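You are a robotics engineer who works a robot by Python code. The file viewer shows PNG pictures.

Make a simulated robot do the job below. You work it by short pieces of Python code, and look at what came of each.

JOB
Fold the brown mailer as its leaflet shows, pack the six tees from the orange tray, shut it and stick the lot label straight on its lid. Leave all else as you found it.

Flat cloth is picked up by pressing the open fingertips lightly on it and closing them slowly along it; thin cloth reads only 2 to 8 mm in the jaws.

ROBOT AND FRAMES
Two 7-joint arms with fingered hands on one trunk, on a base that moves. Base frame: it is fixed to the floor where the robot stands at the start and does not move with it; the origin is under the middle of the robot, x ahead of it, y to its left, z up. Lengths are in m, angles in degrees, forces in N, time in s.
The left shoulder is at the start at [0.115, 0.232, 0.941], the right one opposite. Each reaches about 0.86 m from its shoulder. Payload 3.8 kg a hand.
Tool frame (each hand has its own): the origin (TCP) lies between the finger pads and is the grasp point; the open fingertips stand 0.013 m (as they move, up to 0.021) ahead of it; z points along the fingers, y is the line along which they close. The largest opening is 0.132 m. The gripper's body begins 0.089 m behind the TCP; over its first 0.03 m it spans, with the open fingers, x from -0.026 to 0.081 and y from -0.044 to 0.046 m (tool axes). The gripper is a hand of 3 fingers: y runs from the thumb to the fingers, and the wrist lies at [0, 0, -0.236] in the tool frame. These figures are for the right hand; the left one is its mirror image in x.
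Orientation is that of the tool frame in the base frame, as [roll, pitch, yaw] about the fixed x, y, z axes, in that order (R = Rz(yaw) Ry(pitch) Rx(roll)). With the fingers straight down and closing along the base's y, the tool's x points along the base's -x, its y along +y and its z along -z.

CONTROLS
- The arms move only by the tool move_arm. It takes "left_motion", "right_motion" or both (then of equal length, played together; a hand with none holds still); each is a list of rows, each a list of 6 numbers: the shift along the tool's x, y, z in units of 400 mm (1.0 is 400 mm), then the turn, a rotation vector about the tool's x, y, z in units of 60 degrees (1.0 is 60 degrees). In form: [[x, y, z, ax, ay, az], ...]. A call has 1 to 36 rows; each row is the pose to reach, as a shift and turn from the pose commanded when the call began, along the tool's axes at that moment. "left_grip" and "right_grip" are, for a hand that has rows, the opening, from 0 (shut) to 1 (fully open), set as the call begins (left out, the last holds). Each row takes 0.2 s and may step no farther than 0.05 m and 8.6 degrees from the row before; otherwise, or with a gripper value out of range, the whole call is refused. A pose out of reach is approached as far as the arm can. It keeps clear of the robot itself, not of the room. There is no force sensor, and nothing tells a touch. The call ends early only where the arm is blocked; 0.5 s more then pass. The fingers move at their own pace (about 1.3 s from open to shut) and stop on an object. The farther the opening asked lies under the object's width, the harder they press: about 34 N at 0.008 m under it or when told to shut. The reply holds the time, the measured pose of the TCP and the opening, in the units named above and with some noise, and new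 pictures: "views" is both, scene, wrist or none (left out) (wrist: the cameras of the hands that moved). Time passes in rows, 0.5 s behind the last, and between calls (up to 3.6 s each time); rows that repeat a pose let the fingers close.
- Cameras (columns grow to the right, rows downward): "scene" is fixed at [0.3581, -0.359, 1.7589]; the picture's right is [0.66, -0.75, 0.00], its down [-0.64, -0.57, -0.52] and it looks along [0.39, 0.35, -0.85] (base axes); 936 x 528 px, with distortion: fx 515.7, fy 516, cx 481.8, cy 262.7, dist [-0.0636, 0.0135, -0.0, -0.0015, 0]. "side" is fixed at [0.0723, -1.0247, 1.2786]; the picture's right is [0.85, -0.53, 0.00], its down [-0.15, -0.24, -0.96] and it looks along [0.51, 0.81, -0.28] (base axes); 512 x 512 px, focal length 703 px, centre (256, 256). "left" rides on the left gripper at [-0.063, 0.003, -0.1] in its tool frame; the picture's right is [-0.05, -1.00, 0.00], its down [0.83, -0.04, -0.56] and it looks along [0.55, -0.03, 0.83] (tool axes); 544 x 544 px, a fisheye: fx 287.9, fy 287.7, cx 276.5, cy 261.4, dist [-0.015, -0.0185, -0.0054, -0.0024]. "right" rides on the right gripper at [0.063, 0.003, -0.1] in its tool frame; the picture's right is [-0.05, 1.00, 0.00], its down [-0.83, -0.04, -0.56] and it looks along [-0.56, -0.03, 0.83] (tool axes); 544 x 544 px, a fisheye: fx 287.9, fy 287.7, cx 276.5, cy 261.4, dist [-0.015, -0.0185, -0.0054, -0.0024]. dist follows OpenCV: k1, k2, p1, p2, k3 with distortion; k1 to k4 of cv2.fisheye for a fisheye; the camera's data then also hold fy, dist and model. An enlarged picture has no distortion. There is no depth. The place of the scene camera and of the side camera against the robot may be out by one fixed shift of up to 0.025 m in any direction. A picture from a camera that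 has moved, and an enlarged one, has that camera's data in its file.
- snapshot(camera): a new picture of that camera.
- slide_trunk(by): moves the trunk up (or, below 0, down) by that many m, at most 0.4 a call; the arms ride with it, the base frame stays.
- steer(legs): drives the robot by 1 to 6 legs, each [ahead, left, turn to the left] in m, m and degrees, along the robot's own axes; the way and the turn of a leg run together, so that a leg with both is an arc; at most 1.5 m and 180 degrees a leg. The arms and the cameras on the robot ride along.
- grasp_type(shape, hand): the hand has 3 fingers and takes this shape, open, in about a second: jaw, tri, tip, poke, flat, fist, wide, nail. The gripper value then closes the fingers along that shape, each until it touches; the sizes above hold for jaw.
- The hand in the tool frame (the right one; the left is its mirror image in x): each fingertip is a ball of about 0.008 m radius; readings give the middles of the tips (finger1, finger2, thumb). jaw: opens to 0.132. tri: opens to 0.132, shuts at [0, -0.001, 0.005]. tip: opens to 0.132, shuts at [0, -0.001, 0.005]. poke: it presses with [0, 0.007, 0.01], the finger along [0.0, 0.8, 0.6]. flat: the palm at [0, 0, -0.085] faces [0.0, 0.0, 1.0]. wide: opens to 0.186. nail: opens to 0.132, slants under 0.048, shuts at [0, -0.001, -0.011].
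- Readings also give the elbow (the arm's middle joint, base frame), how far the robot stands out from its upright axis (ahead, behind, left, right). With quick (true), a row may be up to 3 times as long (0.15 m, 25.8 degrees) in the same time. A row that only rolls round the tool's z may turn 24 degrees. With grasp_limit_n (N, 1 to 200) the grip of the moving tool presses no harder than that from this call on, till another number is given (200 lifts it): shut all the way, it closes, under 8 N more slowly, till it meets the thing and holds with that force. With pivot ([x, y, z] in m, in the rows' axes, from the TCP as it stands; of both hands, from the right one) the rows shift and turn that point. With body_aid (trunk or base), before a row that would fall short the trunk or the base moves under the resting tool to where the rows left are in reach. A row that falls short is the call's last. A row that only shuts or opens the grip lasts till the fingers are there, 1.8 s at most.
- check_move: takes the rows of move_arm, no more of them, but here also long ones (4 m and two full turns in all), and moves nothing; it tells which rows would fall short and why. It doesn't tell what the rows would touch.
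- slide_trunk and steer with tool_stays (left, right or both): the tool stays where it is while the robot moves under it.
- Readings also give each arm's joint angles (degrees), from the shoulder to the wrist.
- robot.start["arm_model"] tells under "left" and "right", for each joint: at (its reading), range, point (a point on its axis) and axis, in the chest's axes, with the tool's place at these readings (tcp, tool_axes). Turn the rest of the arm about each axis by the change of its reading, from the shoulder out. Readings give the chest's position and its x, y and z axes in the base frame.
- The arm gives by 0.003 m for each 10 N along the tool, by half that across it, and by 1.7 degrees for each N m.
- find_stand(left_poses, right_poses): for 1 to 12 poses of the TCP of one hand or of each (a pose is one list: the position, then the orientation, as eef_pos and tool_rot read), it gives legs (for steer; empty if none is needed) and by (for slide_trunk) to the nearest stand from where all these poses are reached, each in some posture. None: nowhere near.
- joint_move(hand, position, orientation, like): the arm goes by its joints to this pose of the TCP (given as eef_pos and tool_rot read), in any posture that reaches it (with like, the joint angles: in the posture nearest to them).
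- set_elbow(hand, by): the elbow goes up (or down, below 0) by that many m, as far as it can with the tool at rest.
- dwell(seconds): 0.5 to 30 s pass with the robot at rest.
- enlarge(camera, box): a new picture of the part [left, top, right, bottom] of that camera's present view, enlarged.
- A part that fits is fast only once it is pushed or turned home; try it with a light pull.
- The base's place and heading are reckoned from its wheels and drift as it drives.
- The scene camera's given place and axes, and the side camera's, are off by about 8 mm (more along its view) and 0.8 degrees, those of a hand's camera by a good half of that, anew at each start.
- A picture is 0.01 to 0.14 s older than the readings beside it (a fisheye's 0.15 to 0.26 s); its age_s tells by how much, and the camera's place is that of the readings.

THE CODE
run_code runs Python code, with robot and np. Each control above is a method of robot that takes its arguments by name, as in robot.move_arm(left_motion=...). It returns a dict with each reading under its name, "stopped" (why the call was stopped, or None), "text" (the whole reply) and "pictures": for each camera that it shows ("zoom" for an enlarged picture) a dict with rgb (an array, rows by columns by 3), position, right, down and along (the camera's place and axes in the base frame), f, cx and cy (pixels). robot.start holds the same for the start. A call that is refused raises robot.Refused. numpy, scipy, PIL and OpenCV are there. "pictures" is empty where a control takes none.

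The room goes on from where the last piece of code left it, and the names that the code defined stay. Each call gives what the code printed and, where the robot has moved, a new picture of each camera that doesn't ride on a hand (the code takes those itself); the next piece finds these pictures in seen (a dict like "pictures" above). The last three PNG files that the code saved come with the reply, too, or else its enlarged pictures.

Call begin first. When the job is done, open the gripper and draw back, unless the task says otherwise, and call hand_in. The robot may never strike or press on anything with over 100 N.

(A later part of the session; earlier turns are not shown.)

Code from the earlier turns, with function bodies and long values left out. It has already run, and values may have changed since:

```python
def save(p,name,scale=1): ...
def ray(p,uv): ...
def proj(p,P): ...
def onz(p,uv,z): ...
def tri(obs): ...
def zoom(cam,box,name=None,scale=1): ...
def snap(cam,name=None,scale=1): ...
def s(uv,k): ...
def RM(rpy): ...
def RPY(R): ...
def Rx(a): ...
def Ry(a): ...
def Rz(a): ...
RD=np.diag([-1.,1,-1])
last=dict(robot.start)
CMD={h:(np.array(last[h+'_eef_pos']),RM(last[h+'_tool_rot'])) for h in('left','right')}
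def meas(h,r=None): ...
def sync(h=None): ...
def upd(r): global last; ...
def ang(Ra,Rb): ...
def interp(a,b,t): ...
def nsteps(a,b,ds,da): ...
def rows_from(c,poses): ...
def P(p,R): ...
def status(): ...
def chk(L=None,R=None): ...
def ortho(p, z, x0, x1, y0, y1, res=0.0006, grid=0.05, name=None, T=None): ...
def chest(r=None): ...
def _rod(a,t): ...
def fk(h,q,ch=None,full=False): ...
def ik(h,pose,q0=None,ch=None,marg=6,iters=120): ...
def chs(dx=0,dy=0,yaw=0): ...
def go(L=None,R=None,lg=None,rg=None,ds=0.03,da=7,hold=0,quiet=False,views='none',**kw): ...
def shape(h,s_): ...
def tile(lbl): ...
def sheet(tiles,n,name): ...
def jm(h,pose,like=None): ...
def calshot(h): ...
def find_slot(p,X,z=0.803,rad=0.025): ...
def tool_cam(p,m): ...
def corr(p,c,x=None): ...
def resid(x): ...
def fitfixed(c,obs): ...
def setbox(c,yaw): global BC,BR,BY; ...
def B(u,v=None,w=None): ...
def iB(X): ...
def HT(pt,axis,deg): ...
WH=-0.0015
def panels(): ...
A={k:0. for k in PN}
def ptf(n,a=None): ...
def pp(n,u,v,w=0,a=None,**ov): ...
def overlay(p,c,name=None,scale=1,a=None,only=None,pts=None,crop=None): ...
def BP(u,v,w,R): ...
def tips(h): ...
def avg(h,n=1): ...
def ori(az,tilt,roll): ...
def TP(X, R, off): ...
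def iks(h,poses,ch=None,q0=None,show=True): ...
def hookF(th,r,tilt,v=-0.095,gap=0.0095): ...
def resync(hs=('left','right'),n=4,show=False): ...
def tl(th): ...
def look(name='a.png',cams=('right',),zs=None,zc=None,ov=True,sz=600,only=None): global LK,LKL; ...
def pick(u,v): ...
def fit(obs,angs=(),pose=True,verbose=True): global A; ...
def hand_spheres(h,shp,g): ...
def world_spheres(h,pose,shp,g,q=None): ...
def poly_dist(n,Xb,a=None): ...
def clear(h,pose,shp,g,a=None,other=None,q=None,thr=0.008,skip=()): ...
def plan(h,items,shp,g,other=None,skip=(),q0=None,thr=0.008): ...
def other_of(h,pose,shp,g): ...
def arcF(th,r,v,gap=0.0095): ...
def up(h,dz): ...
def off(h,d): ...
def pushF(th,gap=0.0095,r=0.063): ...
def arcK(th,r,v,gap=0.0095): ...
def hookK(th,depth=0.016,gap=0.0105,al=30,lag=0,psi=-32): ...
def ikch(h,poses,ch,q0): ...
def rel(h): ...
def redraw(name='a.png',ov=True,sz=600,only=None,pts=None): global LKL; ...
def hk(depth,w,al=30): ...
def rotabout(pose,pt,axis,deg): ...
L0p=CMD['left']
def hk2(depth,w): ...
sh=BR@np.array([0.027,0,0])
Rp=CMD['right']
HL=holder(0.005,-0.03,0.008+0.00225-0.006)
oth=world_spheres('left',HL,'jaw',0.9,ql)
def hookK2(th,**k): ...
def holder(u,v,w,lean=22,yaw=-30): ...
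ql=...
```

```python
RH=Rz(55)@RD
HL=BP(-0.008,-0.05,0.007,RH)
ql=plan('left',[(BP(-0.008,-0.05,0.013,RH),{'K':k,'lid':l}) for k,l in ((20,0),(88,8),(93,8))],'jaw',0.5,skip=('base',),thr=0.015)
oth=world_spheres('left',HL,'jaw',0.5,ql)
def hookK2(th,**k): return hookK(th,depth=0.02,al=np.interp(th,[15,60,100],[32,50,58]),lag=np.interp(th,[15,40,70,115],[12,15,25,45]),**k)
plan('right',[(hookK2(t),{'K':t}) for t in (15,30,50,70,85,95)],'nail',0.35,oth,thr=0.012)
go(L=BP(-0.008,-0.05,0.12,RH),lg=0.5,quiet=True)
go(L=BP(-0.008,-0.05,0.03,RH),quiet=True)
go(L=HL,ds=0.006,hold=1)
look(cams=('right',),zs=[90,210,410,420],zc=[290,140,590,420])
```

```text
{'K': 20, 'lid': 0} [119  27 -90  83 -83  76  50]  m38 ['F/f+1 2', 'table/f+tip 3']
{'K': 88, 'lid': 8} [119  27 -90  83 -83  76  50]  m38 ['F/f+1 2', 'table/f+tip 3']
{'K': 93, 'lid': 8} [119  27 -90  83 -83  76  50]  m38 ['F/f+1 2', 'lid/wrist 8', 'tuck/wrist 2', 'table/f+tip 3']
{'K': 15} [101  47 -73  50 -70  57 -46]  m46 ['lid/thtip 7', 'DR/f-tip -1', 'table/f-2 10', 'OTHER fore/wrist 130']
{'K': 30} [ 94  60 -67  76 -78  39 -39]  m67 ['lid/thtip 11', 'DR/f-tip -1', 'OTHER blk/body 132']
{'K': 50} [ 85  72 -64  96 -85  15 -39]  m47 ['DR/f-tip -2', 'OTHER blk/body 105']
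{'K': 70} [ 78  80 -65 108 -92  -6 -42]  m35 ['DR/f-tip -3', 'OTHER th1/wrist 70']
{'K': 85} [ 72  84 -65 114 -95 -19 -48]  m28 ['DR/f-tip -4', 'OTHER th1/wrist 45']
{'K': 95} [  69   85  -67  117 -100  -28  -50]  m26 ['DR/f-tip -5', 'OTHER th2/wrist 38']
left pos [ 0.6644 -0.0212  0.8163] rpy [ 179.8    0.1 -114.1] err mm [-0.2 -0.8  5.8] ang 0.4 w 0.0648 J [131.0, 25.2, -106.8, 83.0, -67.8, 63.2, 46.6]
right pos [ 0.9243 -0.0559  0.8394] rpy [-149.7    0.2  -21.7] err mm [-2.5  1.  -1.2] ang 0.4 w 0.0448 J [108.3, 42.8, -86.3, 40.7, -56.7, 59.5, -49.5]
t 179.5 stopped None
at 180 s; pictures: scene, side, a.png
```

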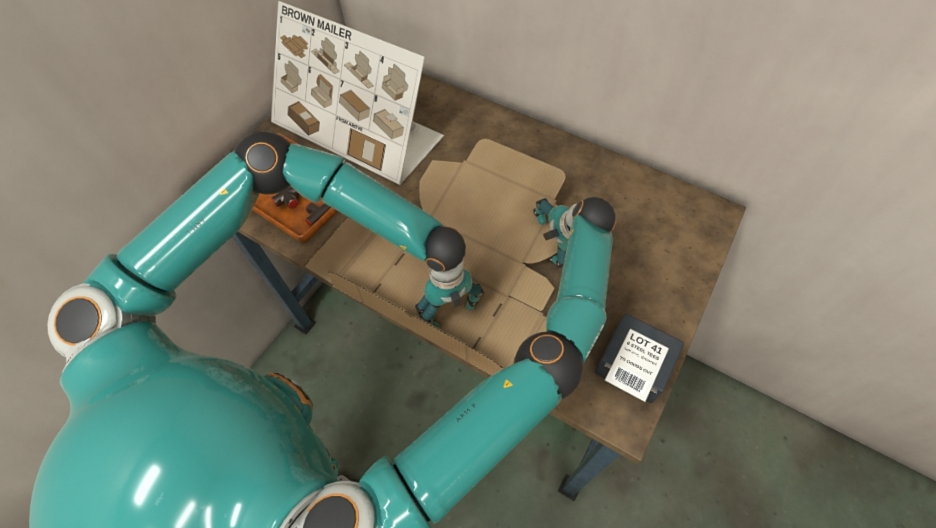

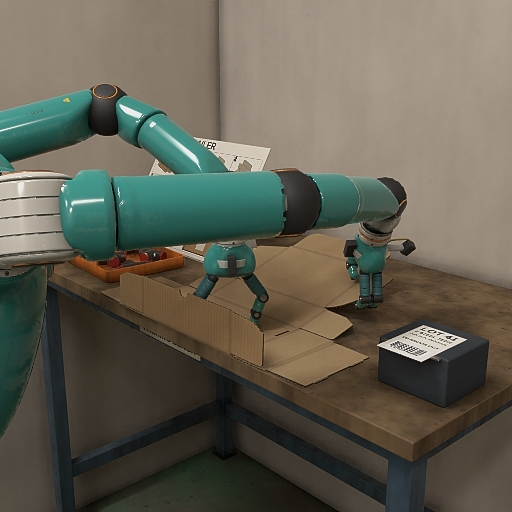

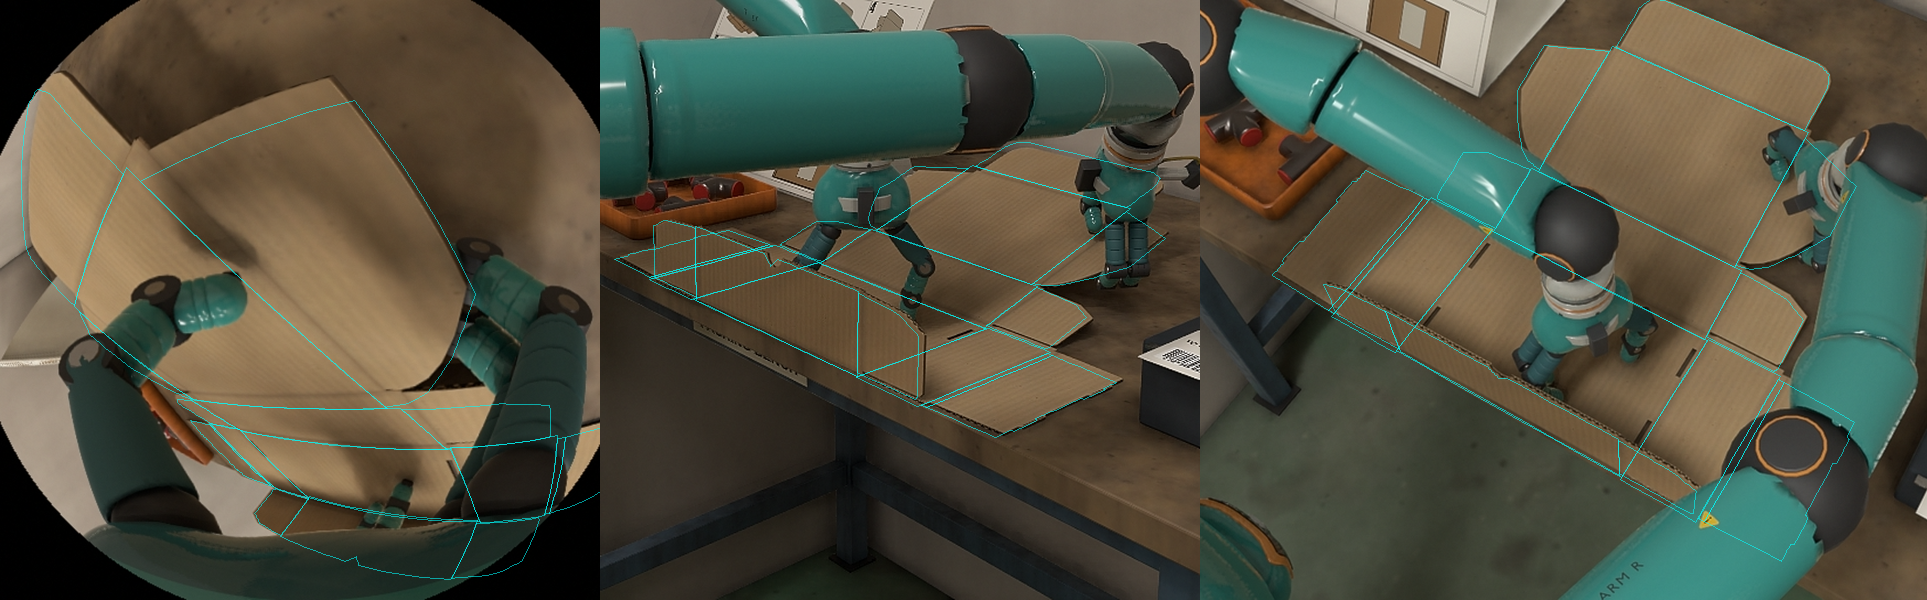

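```python
fit([(pick(1688,362),'base',.0435,-.1217),(pick(1478,255),'base',.0435,.1217),(pick(1275,271),'IL',-.076,.289),(pick(1123,379),'IR',.076,-.289),(pick(1003,435),'IR',-.076,-.289),(pick(961,335),'base',.0435,-.1217)])
go(R=[hookK2(t) for t in range(18,56,3)],ds=0.012,hold=1)
A['K']=52
look(cams=('right',),zs=[90,170,410,420],zc=[290,120,590,420])
```

```text
box [0.6703 0.0313 0.8035] yaw 10.9 {} res [ 1.4  0.6 -1.2  0.  -1.3 -1.   0.4 -0.4 -0.4  0.8  0.9 -0. ]
left pos [ 0.6649 -0.0217  0.8164] rpy [ 179.8    0.1 -114.1] err mm [ 0.3 -1.3  5.9] ang 0.4 w 0.0668 J [130.3, 24.8, -106.9, 82.5, -67.9, 63.0, 46.3]
right pos [ 0.8717 -0.0667  0.9334] rpy [-112.5  -28.5  -26.5] err mm [ 0.5  1.1 -0.9] ang 0.3 w 0.0441 J [91.4, 73.7, -75.6, 95.9, -66.9, 5.9, -55.6]
t 182.9 stopped None
at 183 s; pictures: scene, side, a.png
```

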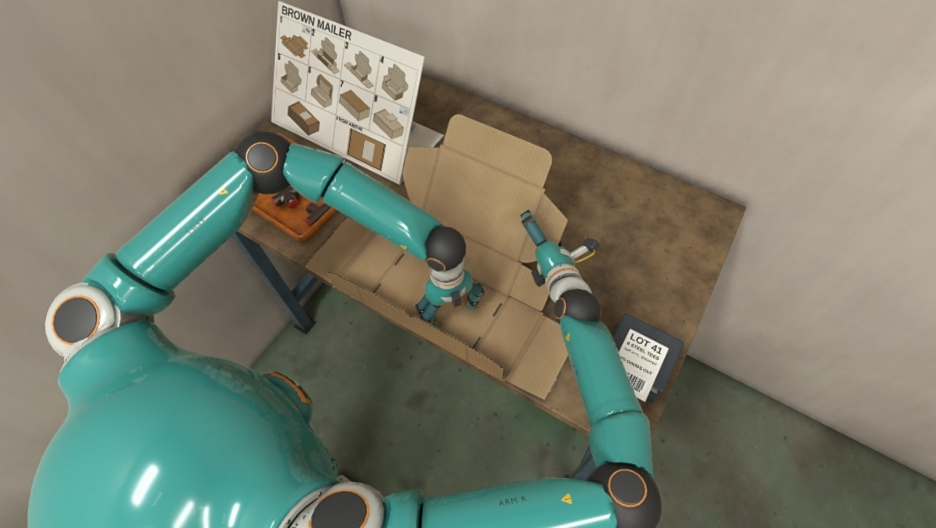

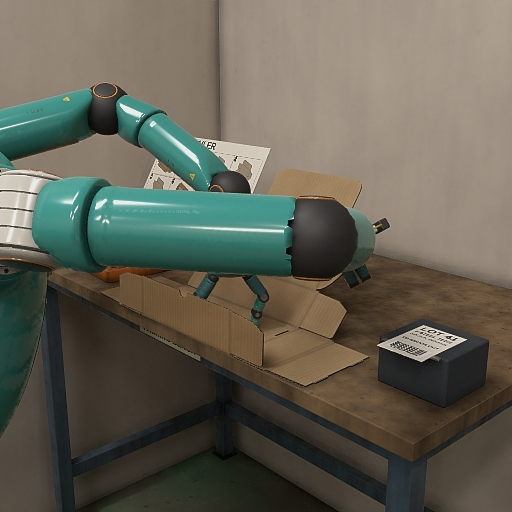

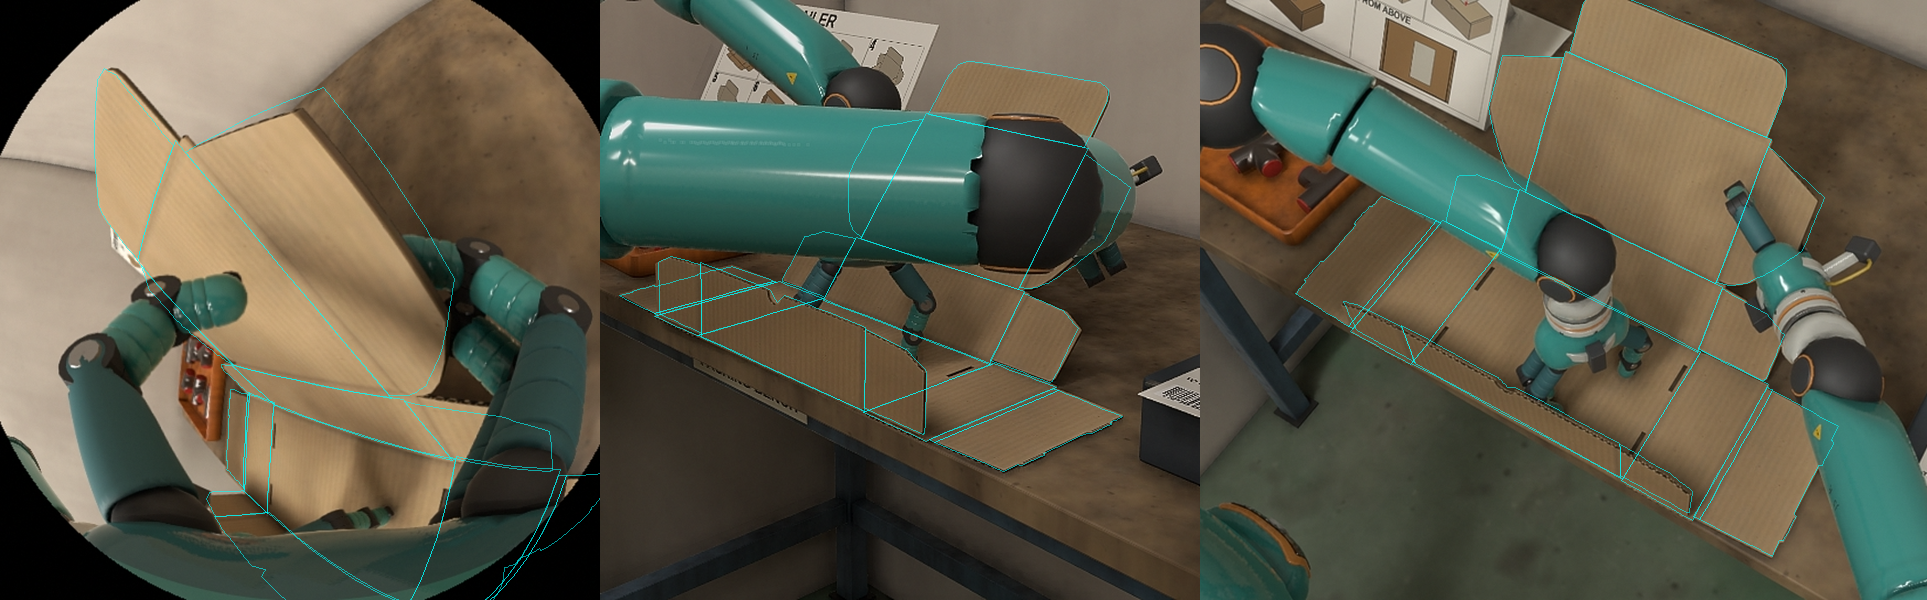

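```python
go(R=[hookK2(t) for t in range(57,100,3)],ds=0.012,hold=2)
A['K']=96; A['DR']=10
look(cams=('right',),zs=[90,130,410,420],zc=[290,100,590,420])
```

```text
left pos [ 0.6643 -0.0203  0.8168] rpy [ 179.4    0.1 -114. ] err mm [-0.3  0.1  6.3] ang 0.8 w 0.0661 J [130.2, 24.6, -106.8, 82.1, -67.4, 63.6, 46.0]
right pos [ 0.7523 -0.0926  0.9678] rpy [-78.4 -47.8 -41.5] err mm [-0.6  0.8 -0.5] ang 0.2 w 0.0441 J [32.6, 48.9, -6.5, 113.6, -63.2, 21.2, -110.2]
t 186.8 stopped None
at 187 s; pictures: scene, side, a.png
```

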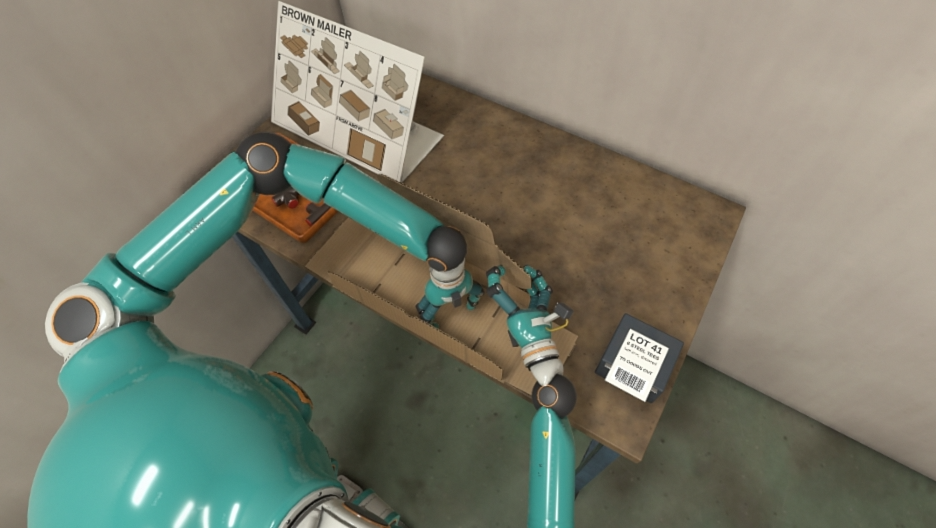

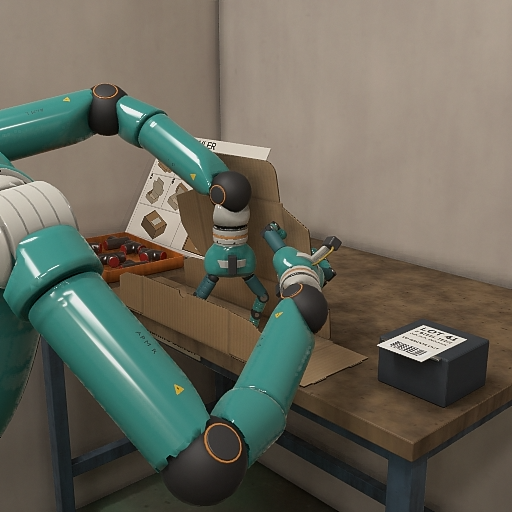

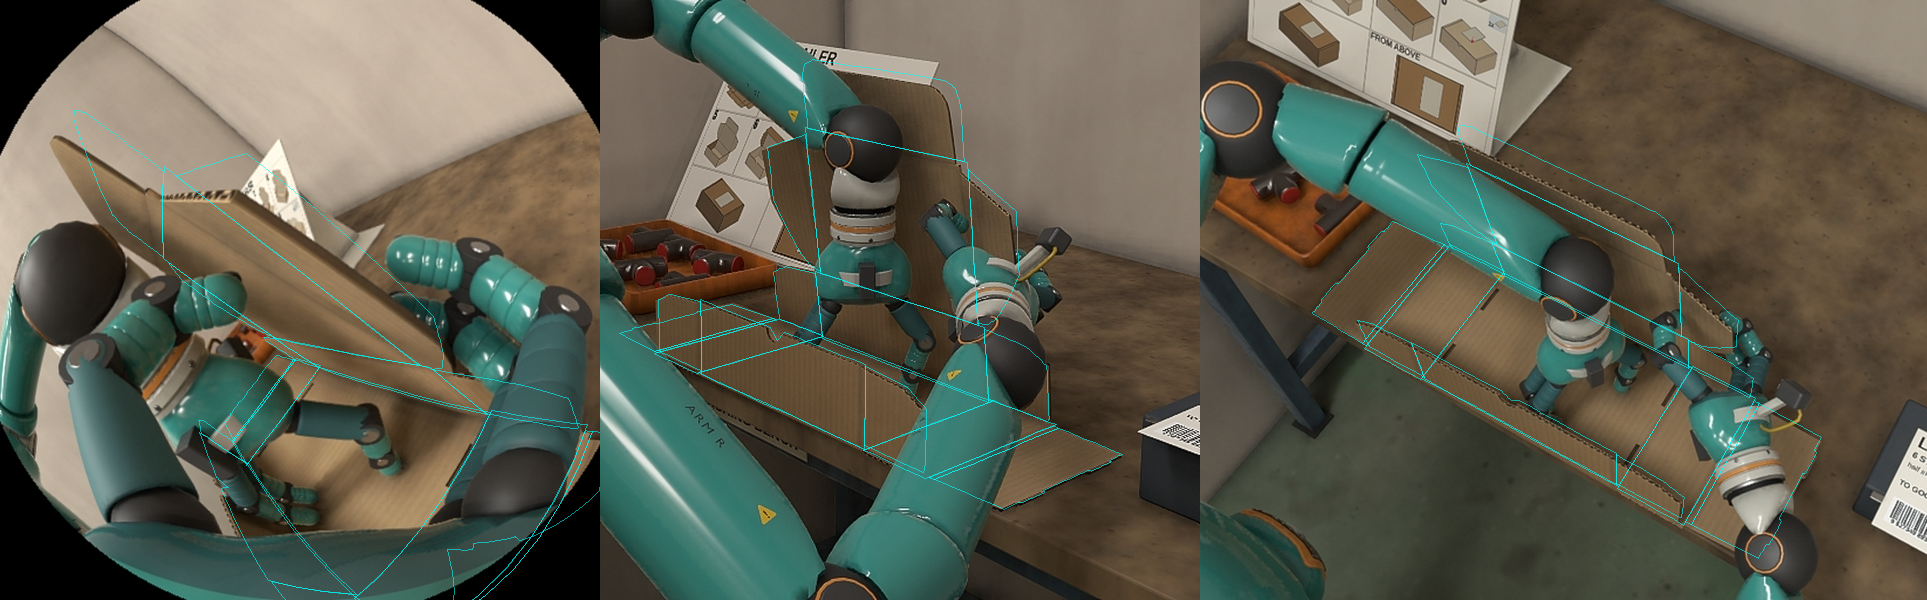

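```python
def status():
    for h in('left','right'):
        m=meas(h)
        print(h[0].upper(),'box',np.round(iB(m[0]),4),'err',np.round(BR.T@(m[0]-CMD[h][0])*1000,1),'%.1f'%ang(m[1],CMD[h][1]),'w',last[h+'_width'],'J',np.round(last[h+'_joint angles']).astype(int),'elb',np.round(last[h+'_elbow'],2))
    if last['stopped']: print('stopped',last['stopped'])
status()
r=upd(robot.set_elbow(hand='right',by=0.15)); status()
go(R=[hookK2(t) for t in range(96,58,-3)],ds=0.012,hold=2)
A['K']=70; A['DR']=2
look(cams=('right',),zs=[90,130,410,420],zc=[290,100,590,420])
```

```text
L box [-0.0157 -0.0496  0.0133] err [-0.3  0.2  6.3] 0.8 w 0.0661 J [ 130   25 -107   82  -67   64   46] elb [0.55 0.22 1.18]
R box [ 0.057  -0.1372  0.1643] err [-0.5  0.9 -0.5] 0.2 w 0.0441 J [  33   49   -6  114  -63   21 -110] elb [ 0.38 -0.45  0.86]
L box [-0.0158 -0.0496  0.0132] err [-0.4  0.2  6.2] 0.6 w 0.066 J [ 130   25 -107   82  -68   64   46] elb [0.55 0.22 1.18]
R box [ 0.057  -0.1372  0.1645] err [-0.5  0.9 -0.3] 0.2 w 0.0441 J [  37   64  -20  114   -6   11 -160] elb [ 0.4  -0.49  0.93]
L box [-0.016  -0.0493  0.0131] err [-0.7  0.4  6.1] 0.5 w 0.0669 J [ 130   25 -107   83  -68   63   46] elb [0.55 0.22 1.18]
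R box [ 0.1624 -0.1363  0.1404] err [-1.4 -0.4 -0.5] 0.2 w 0.0441 J [  88   76  -74  100    7    3 -133] elb [ 0.52 -0.46  1.08]
at 193 s; pictures: scene, side, a.png
```

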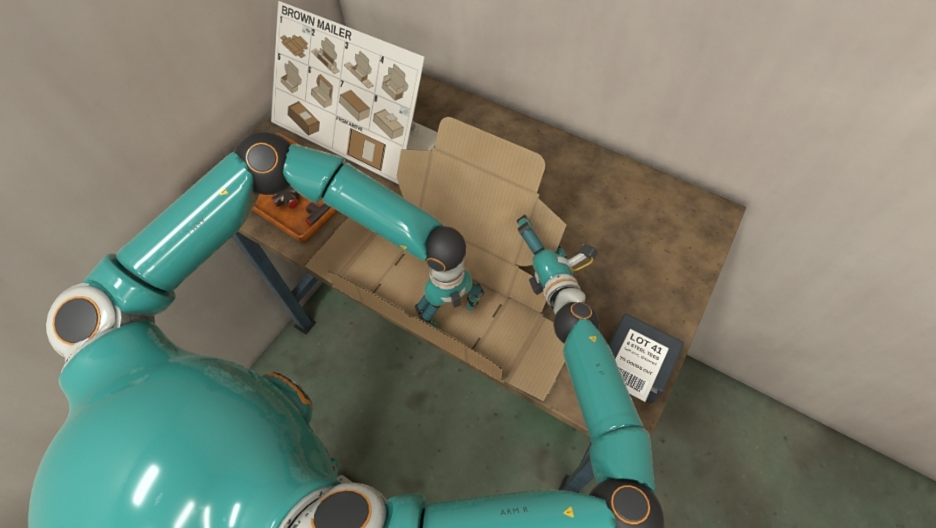

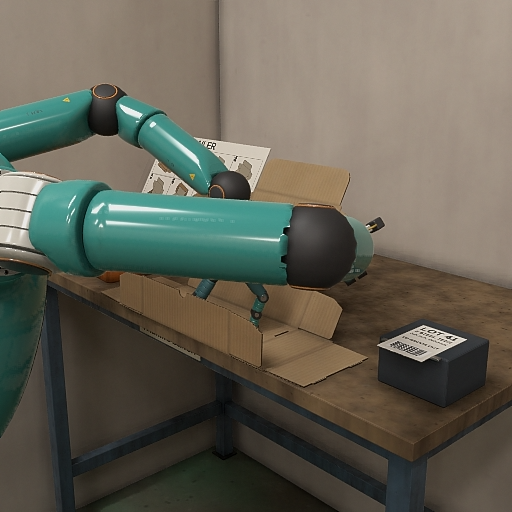

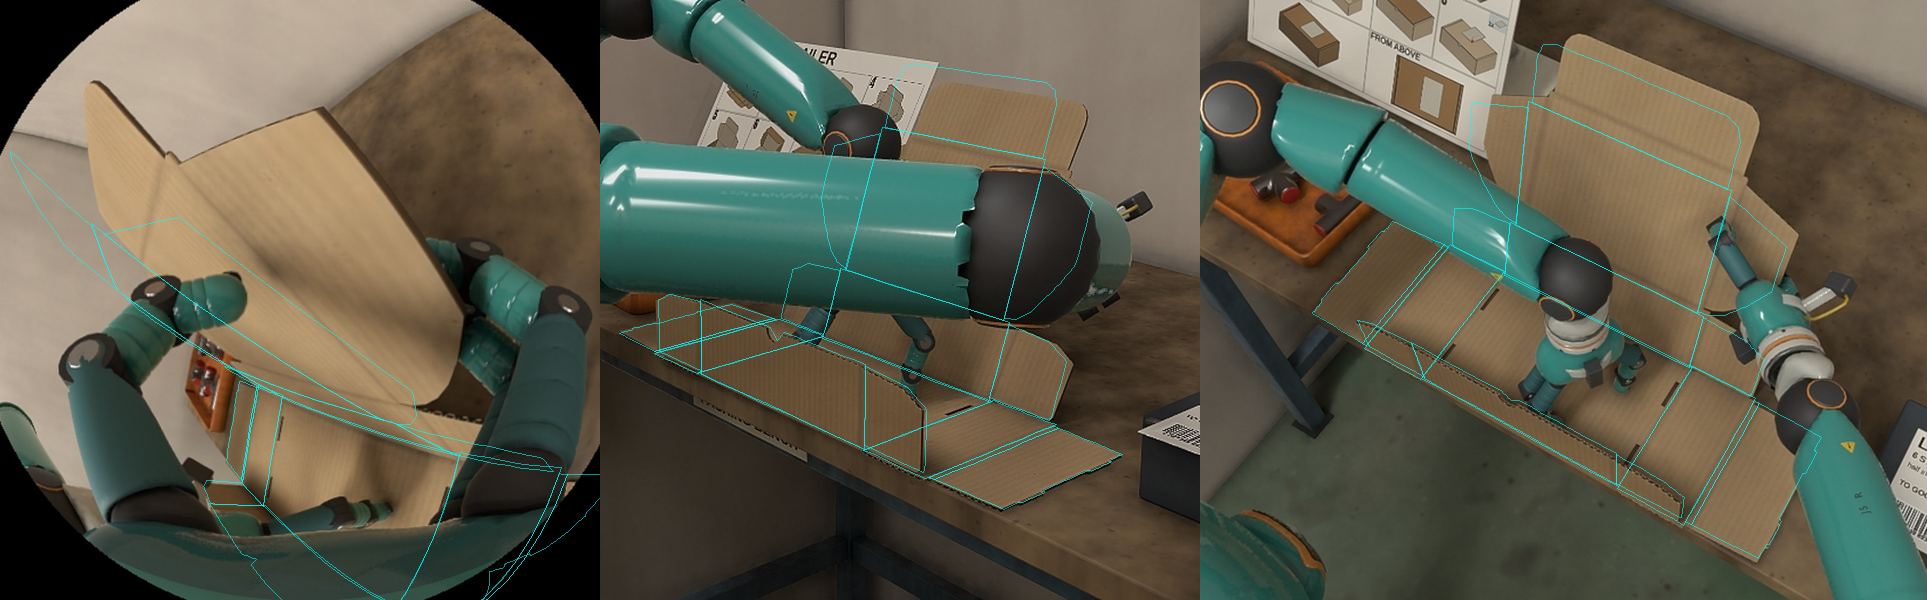

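```python
fit([(pick(1744,176),'lid',.32,-.117),(pick(1797,231),'DR',.289,-.186),(pick(1073,366),'eKR',.142,-.202,-.0015),(pick(320,110),'DR',.289,-.186),(pick(170,154),'lid',.32,-.117),(pick(1548,93),'lid',.32,.117),(pick(1669,392),'base',.0435,-.1217),(pick(1489,299),'base',.0435,.1217),(pick(1122,455),'IR',.076,-.289)],angs=['K','lid','DR','eKR'])
print(iB(tips('right')), clear('right',meas('right'),'nail',0.35,thr=0.02))
def frame(z,y):
    z=np.array(z,float); z/=np.linalg.norm(z); y=np.array(y,float); y-=z*(y@z); y/=np.linalg.norm(y); return np.array([np.cross(y,z),y,z]).T
PU,PV=0.222,-0.150
def pinchK(th,beta,gam=0,dr=0):
    # beta: in-plane lean of the approach (wrist toward the lid's tip if >0); gam: wrist toward the inner side
    T=ptf('DR',dict(A,K=th,lid=0,DR=3)); Rp=T[:3,:3]
    X=(T@np.array([PU+dr,PV,WH,1]))[:3]
    b,g=np.radians([beta,gam])
    z=np.array([-np.sin(b)*np.cos(g),np.cos(b)*np.cos(g),-np.sin(g)])
    return TP(X,Rp@frame(z,[0,0,-1]),[0,-0.002,0.005])
for beta,gam in((15,15),(30,15),(40,10)):
    print(beta,gam)
    plan('right',[(pinchK(t,beta,gam*np.interp(t,[62,130],[1,-1])),{'K':t,'DR':3}) for t in (62,80,100,115,133)],'jaw',0.05,skip=('DR',))
```

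```text
box [0.6681 0.032  0.8035] yaw 11.2 {'K': np.float64(49.9), 'lid': np.float64(14.5), 'DR': np.float64(0.7), 'eKR': np.float64(5.0)} res [-1.2 -1.1 -1.2  0.  -1.2  1.5  0.9  0.1 -0.5 -1.   0.   1.1 -0.4  0.2  1.6 -0.5  1.1  0.7]
[[ 0.1695 -0.1684  0.1251]
 [ 0.1545 -0.1557  0.1117]
 [ 0.1487 -0.1288  0.1693]] ['DR/f-2 -8']
15 15
{'K': 62, 'DR': 3} [  77   48  -22   55  -61   82 -141]  m29 []
{'K': 80, 'DR': 3} [  67   45   -8   67  -65   86 -152]  m19 []
{'K': 100, 'DR': 3} [  60   42    2   77  -68   92 -166]  m5 []
{'K': 115, 'DR': 3} [  58   28   20   85  -83  108 -171] FAIL e0.003 a2 m0 ['table/fore 1']
{'K': 133, 'DR': 3} [  52   24   25  100  -88  113 -171] FAIL e0.022 a13 m0 ['table/fore -26']
30 15
{'K': 62, 'DR': 3} [  90   51  -40   48  -59   87 -145]  m26 []
{'K': 80, 'DR': 3} [  76   54  -23   68  -65   85 -149]  m21 []
{'K': 100, 'DR': 3} [  63   53   -9   84  -70   86 -158]  m12 []
{'K': 115, 'DR': 3} [  55   51   -1   94  -74   86 -167]  m3 []
{'K': 133, 'DR': 3} [  48   35   15  108  -90   99 -171] FAIL e0.007 a5 m0 ['table/fore -10']
40 10
{'K': 62, 'DR': 3} [ 104   42  -56   23  -57   99 -157]  m14 []
{'K': 80, 'DR': 3} [  87   57  -38   65  -62   86 -150]  m21 []
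{'K': 100, 'DR': 3} [  68   60  -19   89  -71   81 -153]  m18 []
{'K': 115, 'DR': 3} [  55   59   -8  103  -77   78 -158]  m12 []
{'K': 133, 'DR': 3} [  40   57    1  116  -84   71 -170]  m1 []
at 193 s; pictures: none, as the robot has not moved
```

```python
redraw()
```

```text
at 193 s; pictures: a.png
```

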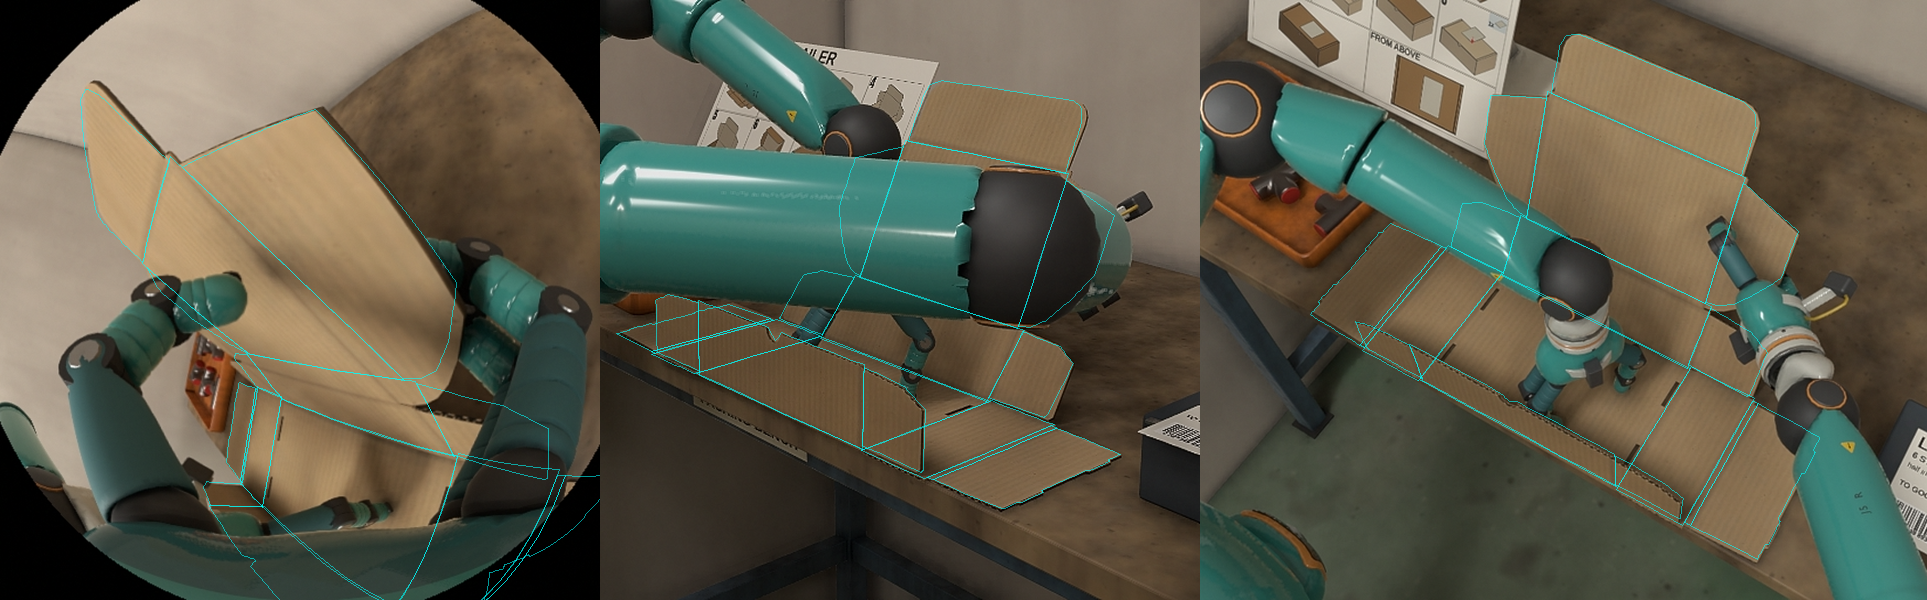

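```python
A['eKR']=0
fit([(pick(408,406),'lid',.162,-.117),(pick(1706,309),'lid',.162,-.117),(pick(1744,176),'lid',.32,-.117),(pick(1797,231),'DR',.289,-.186),(pick(1073,366),'eKR',.142,-.202,-.0015),(pick(320,110),'DR',.289,-.186),(pick(170,154),'lid',.32,-.117),(pick(1548,93),'lid',.32,.117),(pick(1669,392),'base',.0435,-.1217),(pick(1489,299),'base',.0435,.1217),(pick(1122,455),'IR',.076,-.289)],angs=['K','lid','DR'])
print(clear('right',meas('right'),'nail',0.35,thr=0.02))
```

```text
box [0.6666 0.0295 0.8035] yaw 11.1 {'K': np.float64(57.8), 'lid': np.float64(2.9), 'DR': np.float64(-0.6)} res [ 7.2  4.   3.   1.7 -2.9 -2.1 -2.9 -1.5 -0.7  0.5  1.4  0.9  1.3 -0.7 -1.3  0.7 -1.3 -2.5  0.8 -2.7  0.8 -0.7]
['lid/thtip 18', 'DR/f-tip -3']
at 193 s; pictures: none, as the robot has not moved
```

```python
setbox([0.6695,0.0312,0.8035],11.0); A.update(K=60,lid=2,DR=0)
for th in (115,133):
  for al,lag,psi in((60,45,-32),(65,55,-32),(70,60,-32),(70,50,-45),(65,45,-50),(75,65,-25)):
    lg_=lag-(133-th)*0.6
    ps=hookK(th,depth=0.02,al=al,lag=lg_,psi=psi,gap=0.014)
    print(al,lg_,psi,'wrist',np.round(iB(ps[0]-0.236*ps[1][:,2]),2),end=' ')
    plan('right',[(ps,{'K':th,'DR':5})],'nail',0.35,thr=0.012,q0=[33,49,-6,114,-63,21,-110])
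```

```text
60 34.2 -32 wrist [-0.12 -0.31  0.06] {'K': 115, 'DR': 5} [  30   10   20  109  -71   60 -137]  m32 ['DR/f-tip 4', 'table/fore -91']
65 44.2 -32 wrist [-0.12 -0.32  0.08] {'K': 115, 'DR': 5} [  30   16   17  109  -70   58 -127]  m33 ['DR/thtip 2', 'table/fore -84']
70 49.2 -32 wrist [-0.11 -0.33  0.08] {'K': 115, 'DR': 5} [  32   18   17  107  -67   60 -124]  m35 ['DR/thtip 0', 'table/fore -80']
70 39.2 -45 wrist [-0.11 -0.3   0.02] {'K': 115, 'DR': 5} [  33    4   23  101  -61   66 -140]  m25 ['eFR/blk 2', 'IR/wrist -7', 'DR/f-tip 4', 'table/fore -94']
65 34.2 -50 wrist [-0.11 -0.28  0.01] {'K': 115, 'DR': 5} [  32   -1   24  102  -59   63 -144]  m21 ['eFR/blk -4', 'IR/wrist -9', 'DR/f-tip 5', 'table/fore -96']
75 54.2 -25 wrist [-0.09 -0.35  0.1 ] {'K': 115, 'DR': 5} [  35   25   16  104  -64   65 -121]  m39 ['DR/thtip -0', 'table/fore -62']
60 45.0 -32 wrist [-0.15 -0.31  0.02] {'K': 133, 'DR': 5} [  26    4   24  108  -66   69 -149]  m21 ['lid/thtip 10', 'eFR/blk -7', 'DR/thtip -2', 'table/fore -99']
65 55.0 -32 wrist [-0.15 -0.32  0.04] {'K': 133, 'DR': 5} [  25    9   21  110  -66   67 -139]  m30 ['lid/th2 10', 'eFR/blk -3', 'DR/thtip -8', 'table/fore -96']
70 60.0 -32 wrist [-0.14 -0.33  0.04] {'K': 133, 'DR': 5} [  26   11   21  108  -64   69 -136]  m33 ['eFR/blk 2', 'DR/thtip -8', 'table/fore -93']
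70 50.0 -45 wrist [-0.13 -0.3  -0.01] {'K': 133, 'DR': 5} [  29    0   26  100  -56   76 -150]  m21 ['eFR/body -12', 'IR/wrist -0', 'DR/thtip -4', 'table/fore -98']
65 45.0 -50 wrist [-0.14 -0.28 -0.03] {'K': 133, 'DR': 5} [  28   -4   27   99  -54   74 -154]  m17 ['eFR/body -22', 'SR/wrist 6', 'TR/wrist 4', 'IR/wrist -3', 'DR/thtip -4', 'table/fore -98']
75 65.0 -25 wrist [-0.12 -0.35  0.06] {'K': 133, 'DR': 5} [  29   18   20  106  -63   72 -131]  m36 ['DR/thtip -8', 'table/fore -81']
at 193 s; pictures: none, as the robot has not moved
```

```python
def panel_push(n,u,v,a,Rp,tipsT,gap=0.0095):
    """tool with orientation Rp (in panel's flat frame); tipsT: tool-frame tip centres; nearest tip stands 'gap' behind the panel's mid-plane (outer side); mean tip at (u,v)"""
    T=ptf(n,dict(A,**a)); t=np.array(tipsT,float)@Rp.T; m=t.mean(0)
    o=np.array([u-m[0],v-m[1],WH-gap-t[:,2].max()])
    return BP(*(T@np.r_[o,1])[:3],T[:3,:3]@Rp)
FT2=[[.012,.031,-.011],[-.012,.031,-.011]]
def hookK3(th,beta,gam,rho,u=0.228,v=-0.152,gap=0.0095):
    b,g=np.radians([beta,gam]); z=np.array([-np.sin(b)*np.cos(g),np.cos(b)*np.cos(g),-np.sin(g)])
    return panel_push('DR',u,v,{'K':th,'lid':1,'DR':0},frame(z,[0,0,-1])@Rz(rho),FT2,gap)
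def hk3(th,gap=0.0095): return hookK3(th,np.interp(th,[60,100,133],[5,35,45]),np.interp(th,[60,100,133],[30,20,10]),np.interp(th,[60,133],[RHO*0.5,RHO]),gap=gap)
for RHO in (-30,30):
    print(RHO)
    plan('right',[(hk3(t),{'K':t,'lid':1}) for t in (60,75,90,105,120,135)],'nail',0.35,thr=0.012)
```

```text
-30
{'K': 60, 'lid': 1} [  61   45  -10   80  -76   64 -137]  m34 ['DR/f+tip 0']
{'K': 75, 'lid': 1} [  57   45   -4   89  -80   69 -152]  m18 ['DR/f+tip -0']
{'K': 90, 'lid': 1} [  52   49   -3  100  -84   68 -165]  m6 ['DR/f+0 -1']
{'K': 105, 'lid': 1} [  45   55   -4  113  -90   60 -171] FAIL e0.003 a2 m0 ['DR/f+0 -3']
{'K': 120, 'lid': 1} [  76   94  -69  126  -90    5 -171] FAIL e0.006 a4 m0 ['DR/f+0 -5']
{'K': 135, 'lid': 1} [  50   93  -49  128 -138    0 -145]  m15 ['eFR/th0 1', 'DR/f+0 -3']
30
{'K': 60, 'lid': 1} [  70   59  -33   79  -54   50 -114]  m57 ['DR/f-tip -0']
{'K': 75, 'lid': 1} [  62   55  -17   89  -68   59 -117]  m53 ['DR/f-tip -0']
{'K': 90, 'lid': 1} [  56   59  -14  101  -75   58 -121]  m41 ['DR/f-tip 0']
{'K': 105, 'lid': 1} [  48   66  -13  114  -82   50 -122]  m28 ['DR/f-tip -0']
{'K': 120, 'lid': 1} [  39   74  -14  125  -88   35 -125]  m18 ['DR/f-tip -0']
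{'K': 135, 'lid': 1} [  32   83  -22  132 -112   15 -114]  m10 ['F/th2 -10', 'eFR/th2 -3', 'DR/f-tip -0']
at 193 s; pictures: none, as the robot has not moved
```

```python
FT2=[[.012,.017,-.011],[-.012,.017,-.011]]
RHO=20
def hk3(th,gap=0.0095): return hookK3(th,np.interp(th,[60,100,133],[5,35,48]),np.interp(th,[60,100,133],[22,15,3]),np.interp(th,[60,133],[RHO*0.5,RHO]),gap=gap,u=0.235)
HL=BP(0.005,0.252,0.004,Rz(90)@RD)
ql=plan('left',[(BP(0.005,0.252,0.013,Rz(90)@RD),{'K':k,'lid':3}) for k in (90,115,135)],'jaw',0.78,skip=('IL',),thr=0.03)
oth=world_spheres('left',HL,'jaw',0.78,ql)
plan('right',[(hk3(t),{'K':t,'lid':1}) for t in (60,75,90,105,120,135)],'nail',0.15,oth,thr=0.012)
```

```text
{'K': 90, 'lid': 3} [104  75 -84 112 -89  75  65]  m31 ['SL/f+tip 26', 'TL/f+tip 20', 'table/f+tip 3']
{'K': 115, 'lid': 3} [103  75 -84 112 -89  76  65]  m31 ['SL/f+tip 26', 'TL/f+tip 20', 'DL/blk 22', 'table/f+tip 3']
{'K': 135, 'lid': 3} [103  75 -84 112 -89  76  65]  m31 ['SL/f+tip 26', 'TL/f+tip 20', 'table/f+tip 3']
{'K': 60, 'lid': 1} [  71   48  -21   64  -57   68 -126]  m45 ['DR/f-tip -2', 'OTHER th2/blk 351']
{'K': 75, 'lid': 1} [  66   50  -14   77  -66   72 -130]  m40 ['DR/f-tip -2', 'OTHER th2/blk 342']
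{'K': 90, 'lid': 1} [  60   55  -11   92  -73   69 -133]  m38 ['DR/f-tip -2', 'OTHER th2/blk 336']
{'K': 105, 'lid': 1} [  52   62  -10  108  -79   62 -134]  m35 ['DR/f-tip -2', 'OTHER th2/blk 335']
{'K': 120, 'lid': 1} [  43   69   -9  120  -85   51 -137]  m22 ['DR/f-tip -2', 'OTHER th2/blk 338']
{'K': 135, 'lid': 1} [  42   90  -28  132 -100   20 -128]  m11 ['F/th2 12', 'eFR/th1 7', 'DR/f-tip -2', 'OTHER th2/blk 343']
at 193 s; pictures: none, as the robot has not moved
```

```python
go(R=hk3(60,0.013),rg=0.15,ds=0.01,da=4,hold=1)
go(L=[up('left',0.03),BP(-0.02,0.0,0.11,RH),BP(-0.02,0.2,0.12,Rz(90)@RD)],quiet=True,ds=0.04)
go(L=BP(0.005,0.252,0.04,Rz(90)@RD),lg=0.78,quiet=True,hold=2)
go(L=HL,ds=0.008,hold=1)
look(cams=('right','left'),zc=[290,100,590,420])
```

```text
L box [-0.0153 -0.0493  0.0135] err [-0.7  0.4  6.5] 0.6 w 0.0663 J [ 131   25 -107   83  -68   64   46] elb [0.55 0.22 1.18]
R box [ 0.1591 -0.1345  0.1311] err [-1.6  0.8 -1. ] 0.4 w 0.019 J [  90   64  -70   65  -11   55 -148] elb [ 0.55 -0.41  1.05]
L box [0.0044 0.2527 0.013 ] err [-0.6  0.7  9. ] 0.3 w 0.1023 J [ 134   71 -124  112  -76   56   62] elb [0.45 0.46 1.21]
R box [ 0.1595 -0.1343  0.1309] err [-1.2  1.  -1.2] 0.5 w 0.019 J [  90   64  -70   65  -11   54 -148] elb [ 0.55 -0.41  1.05]
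at 201 s; pictures: scene, side, a.png
```

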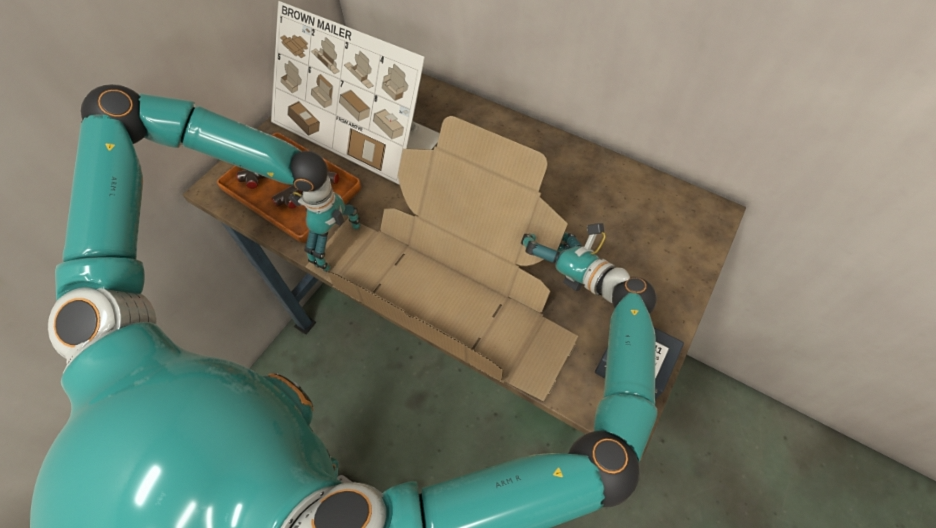

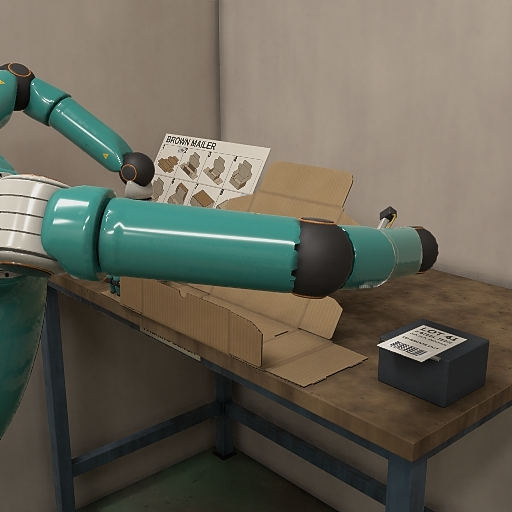

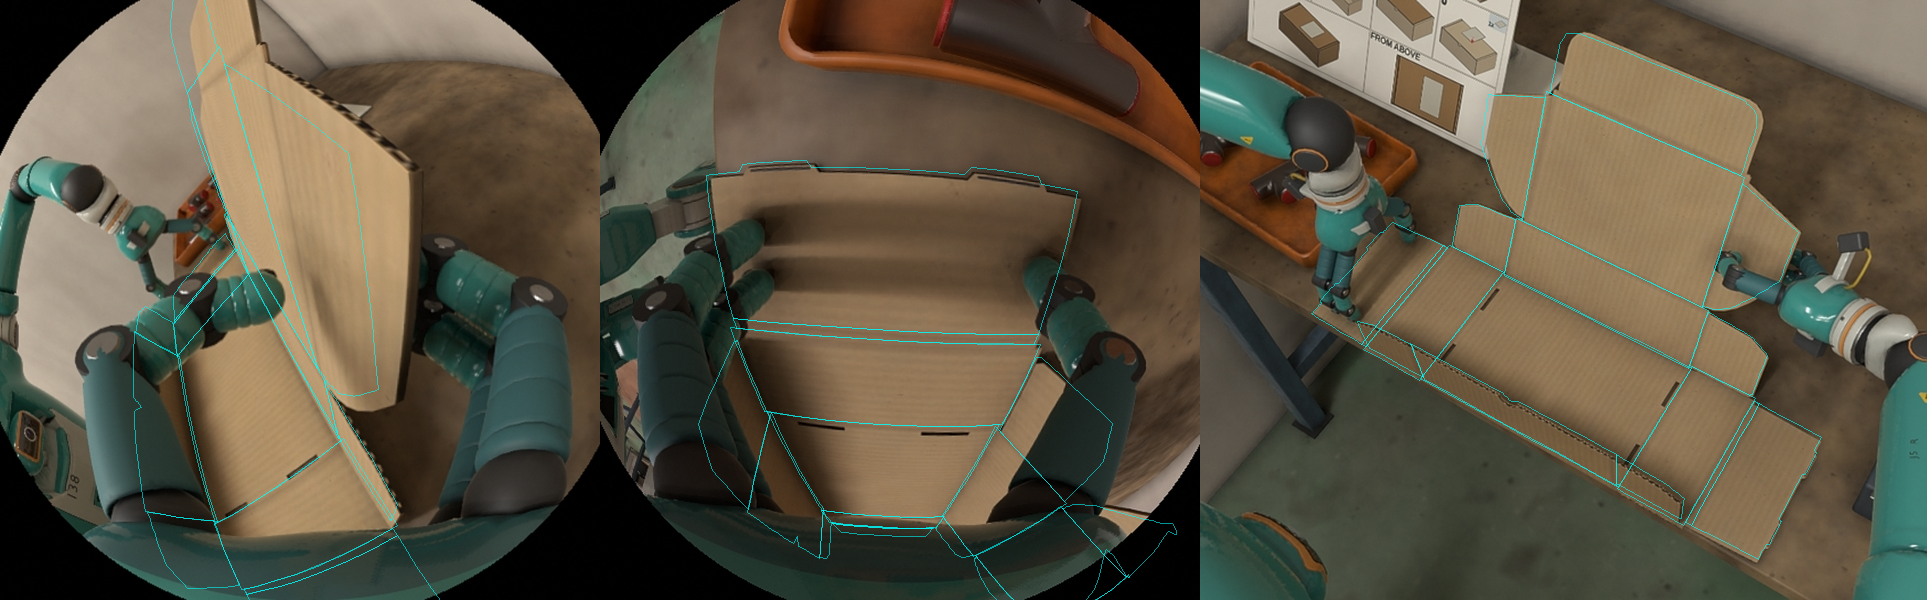

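```python
go(R=[hk3(t) for t in range(62,112,3)],ds=0.012,hold=1)
A['K']=106; A['DR']=8
look(cams=('right','left'),zc=[290,100,590,420])
```

```text
L box [0.0036 0.2516 0.0125] err [-1.4 -0.4  8.5] 0.6 w 0.1035 J [ 133   71 -123  111  -76   56   61] elb [0.45 0.46 1.21]
R box [ 0.026  -0.136   0.1389] err [-2.   2.1  1.1] 0.3 w 0.0204 J [  92   92  -74  115  -39   26 -162] elb [ 0.46 -0.5   1.13]
at 205 s; pictures: scene, side, a.png
```

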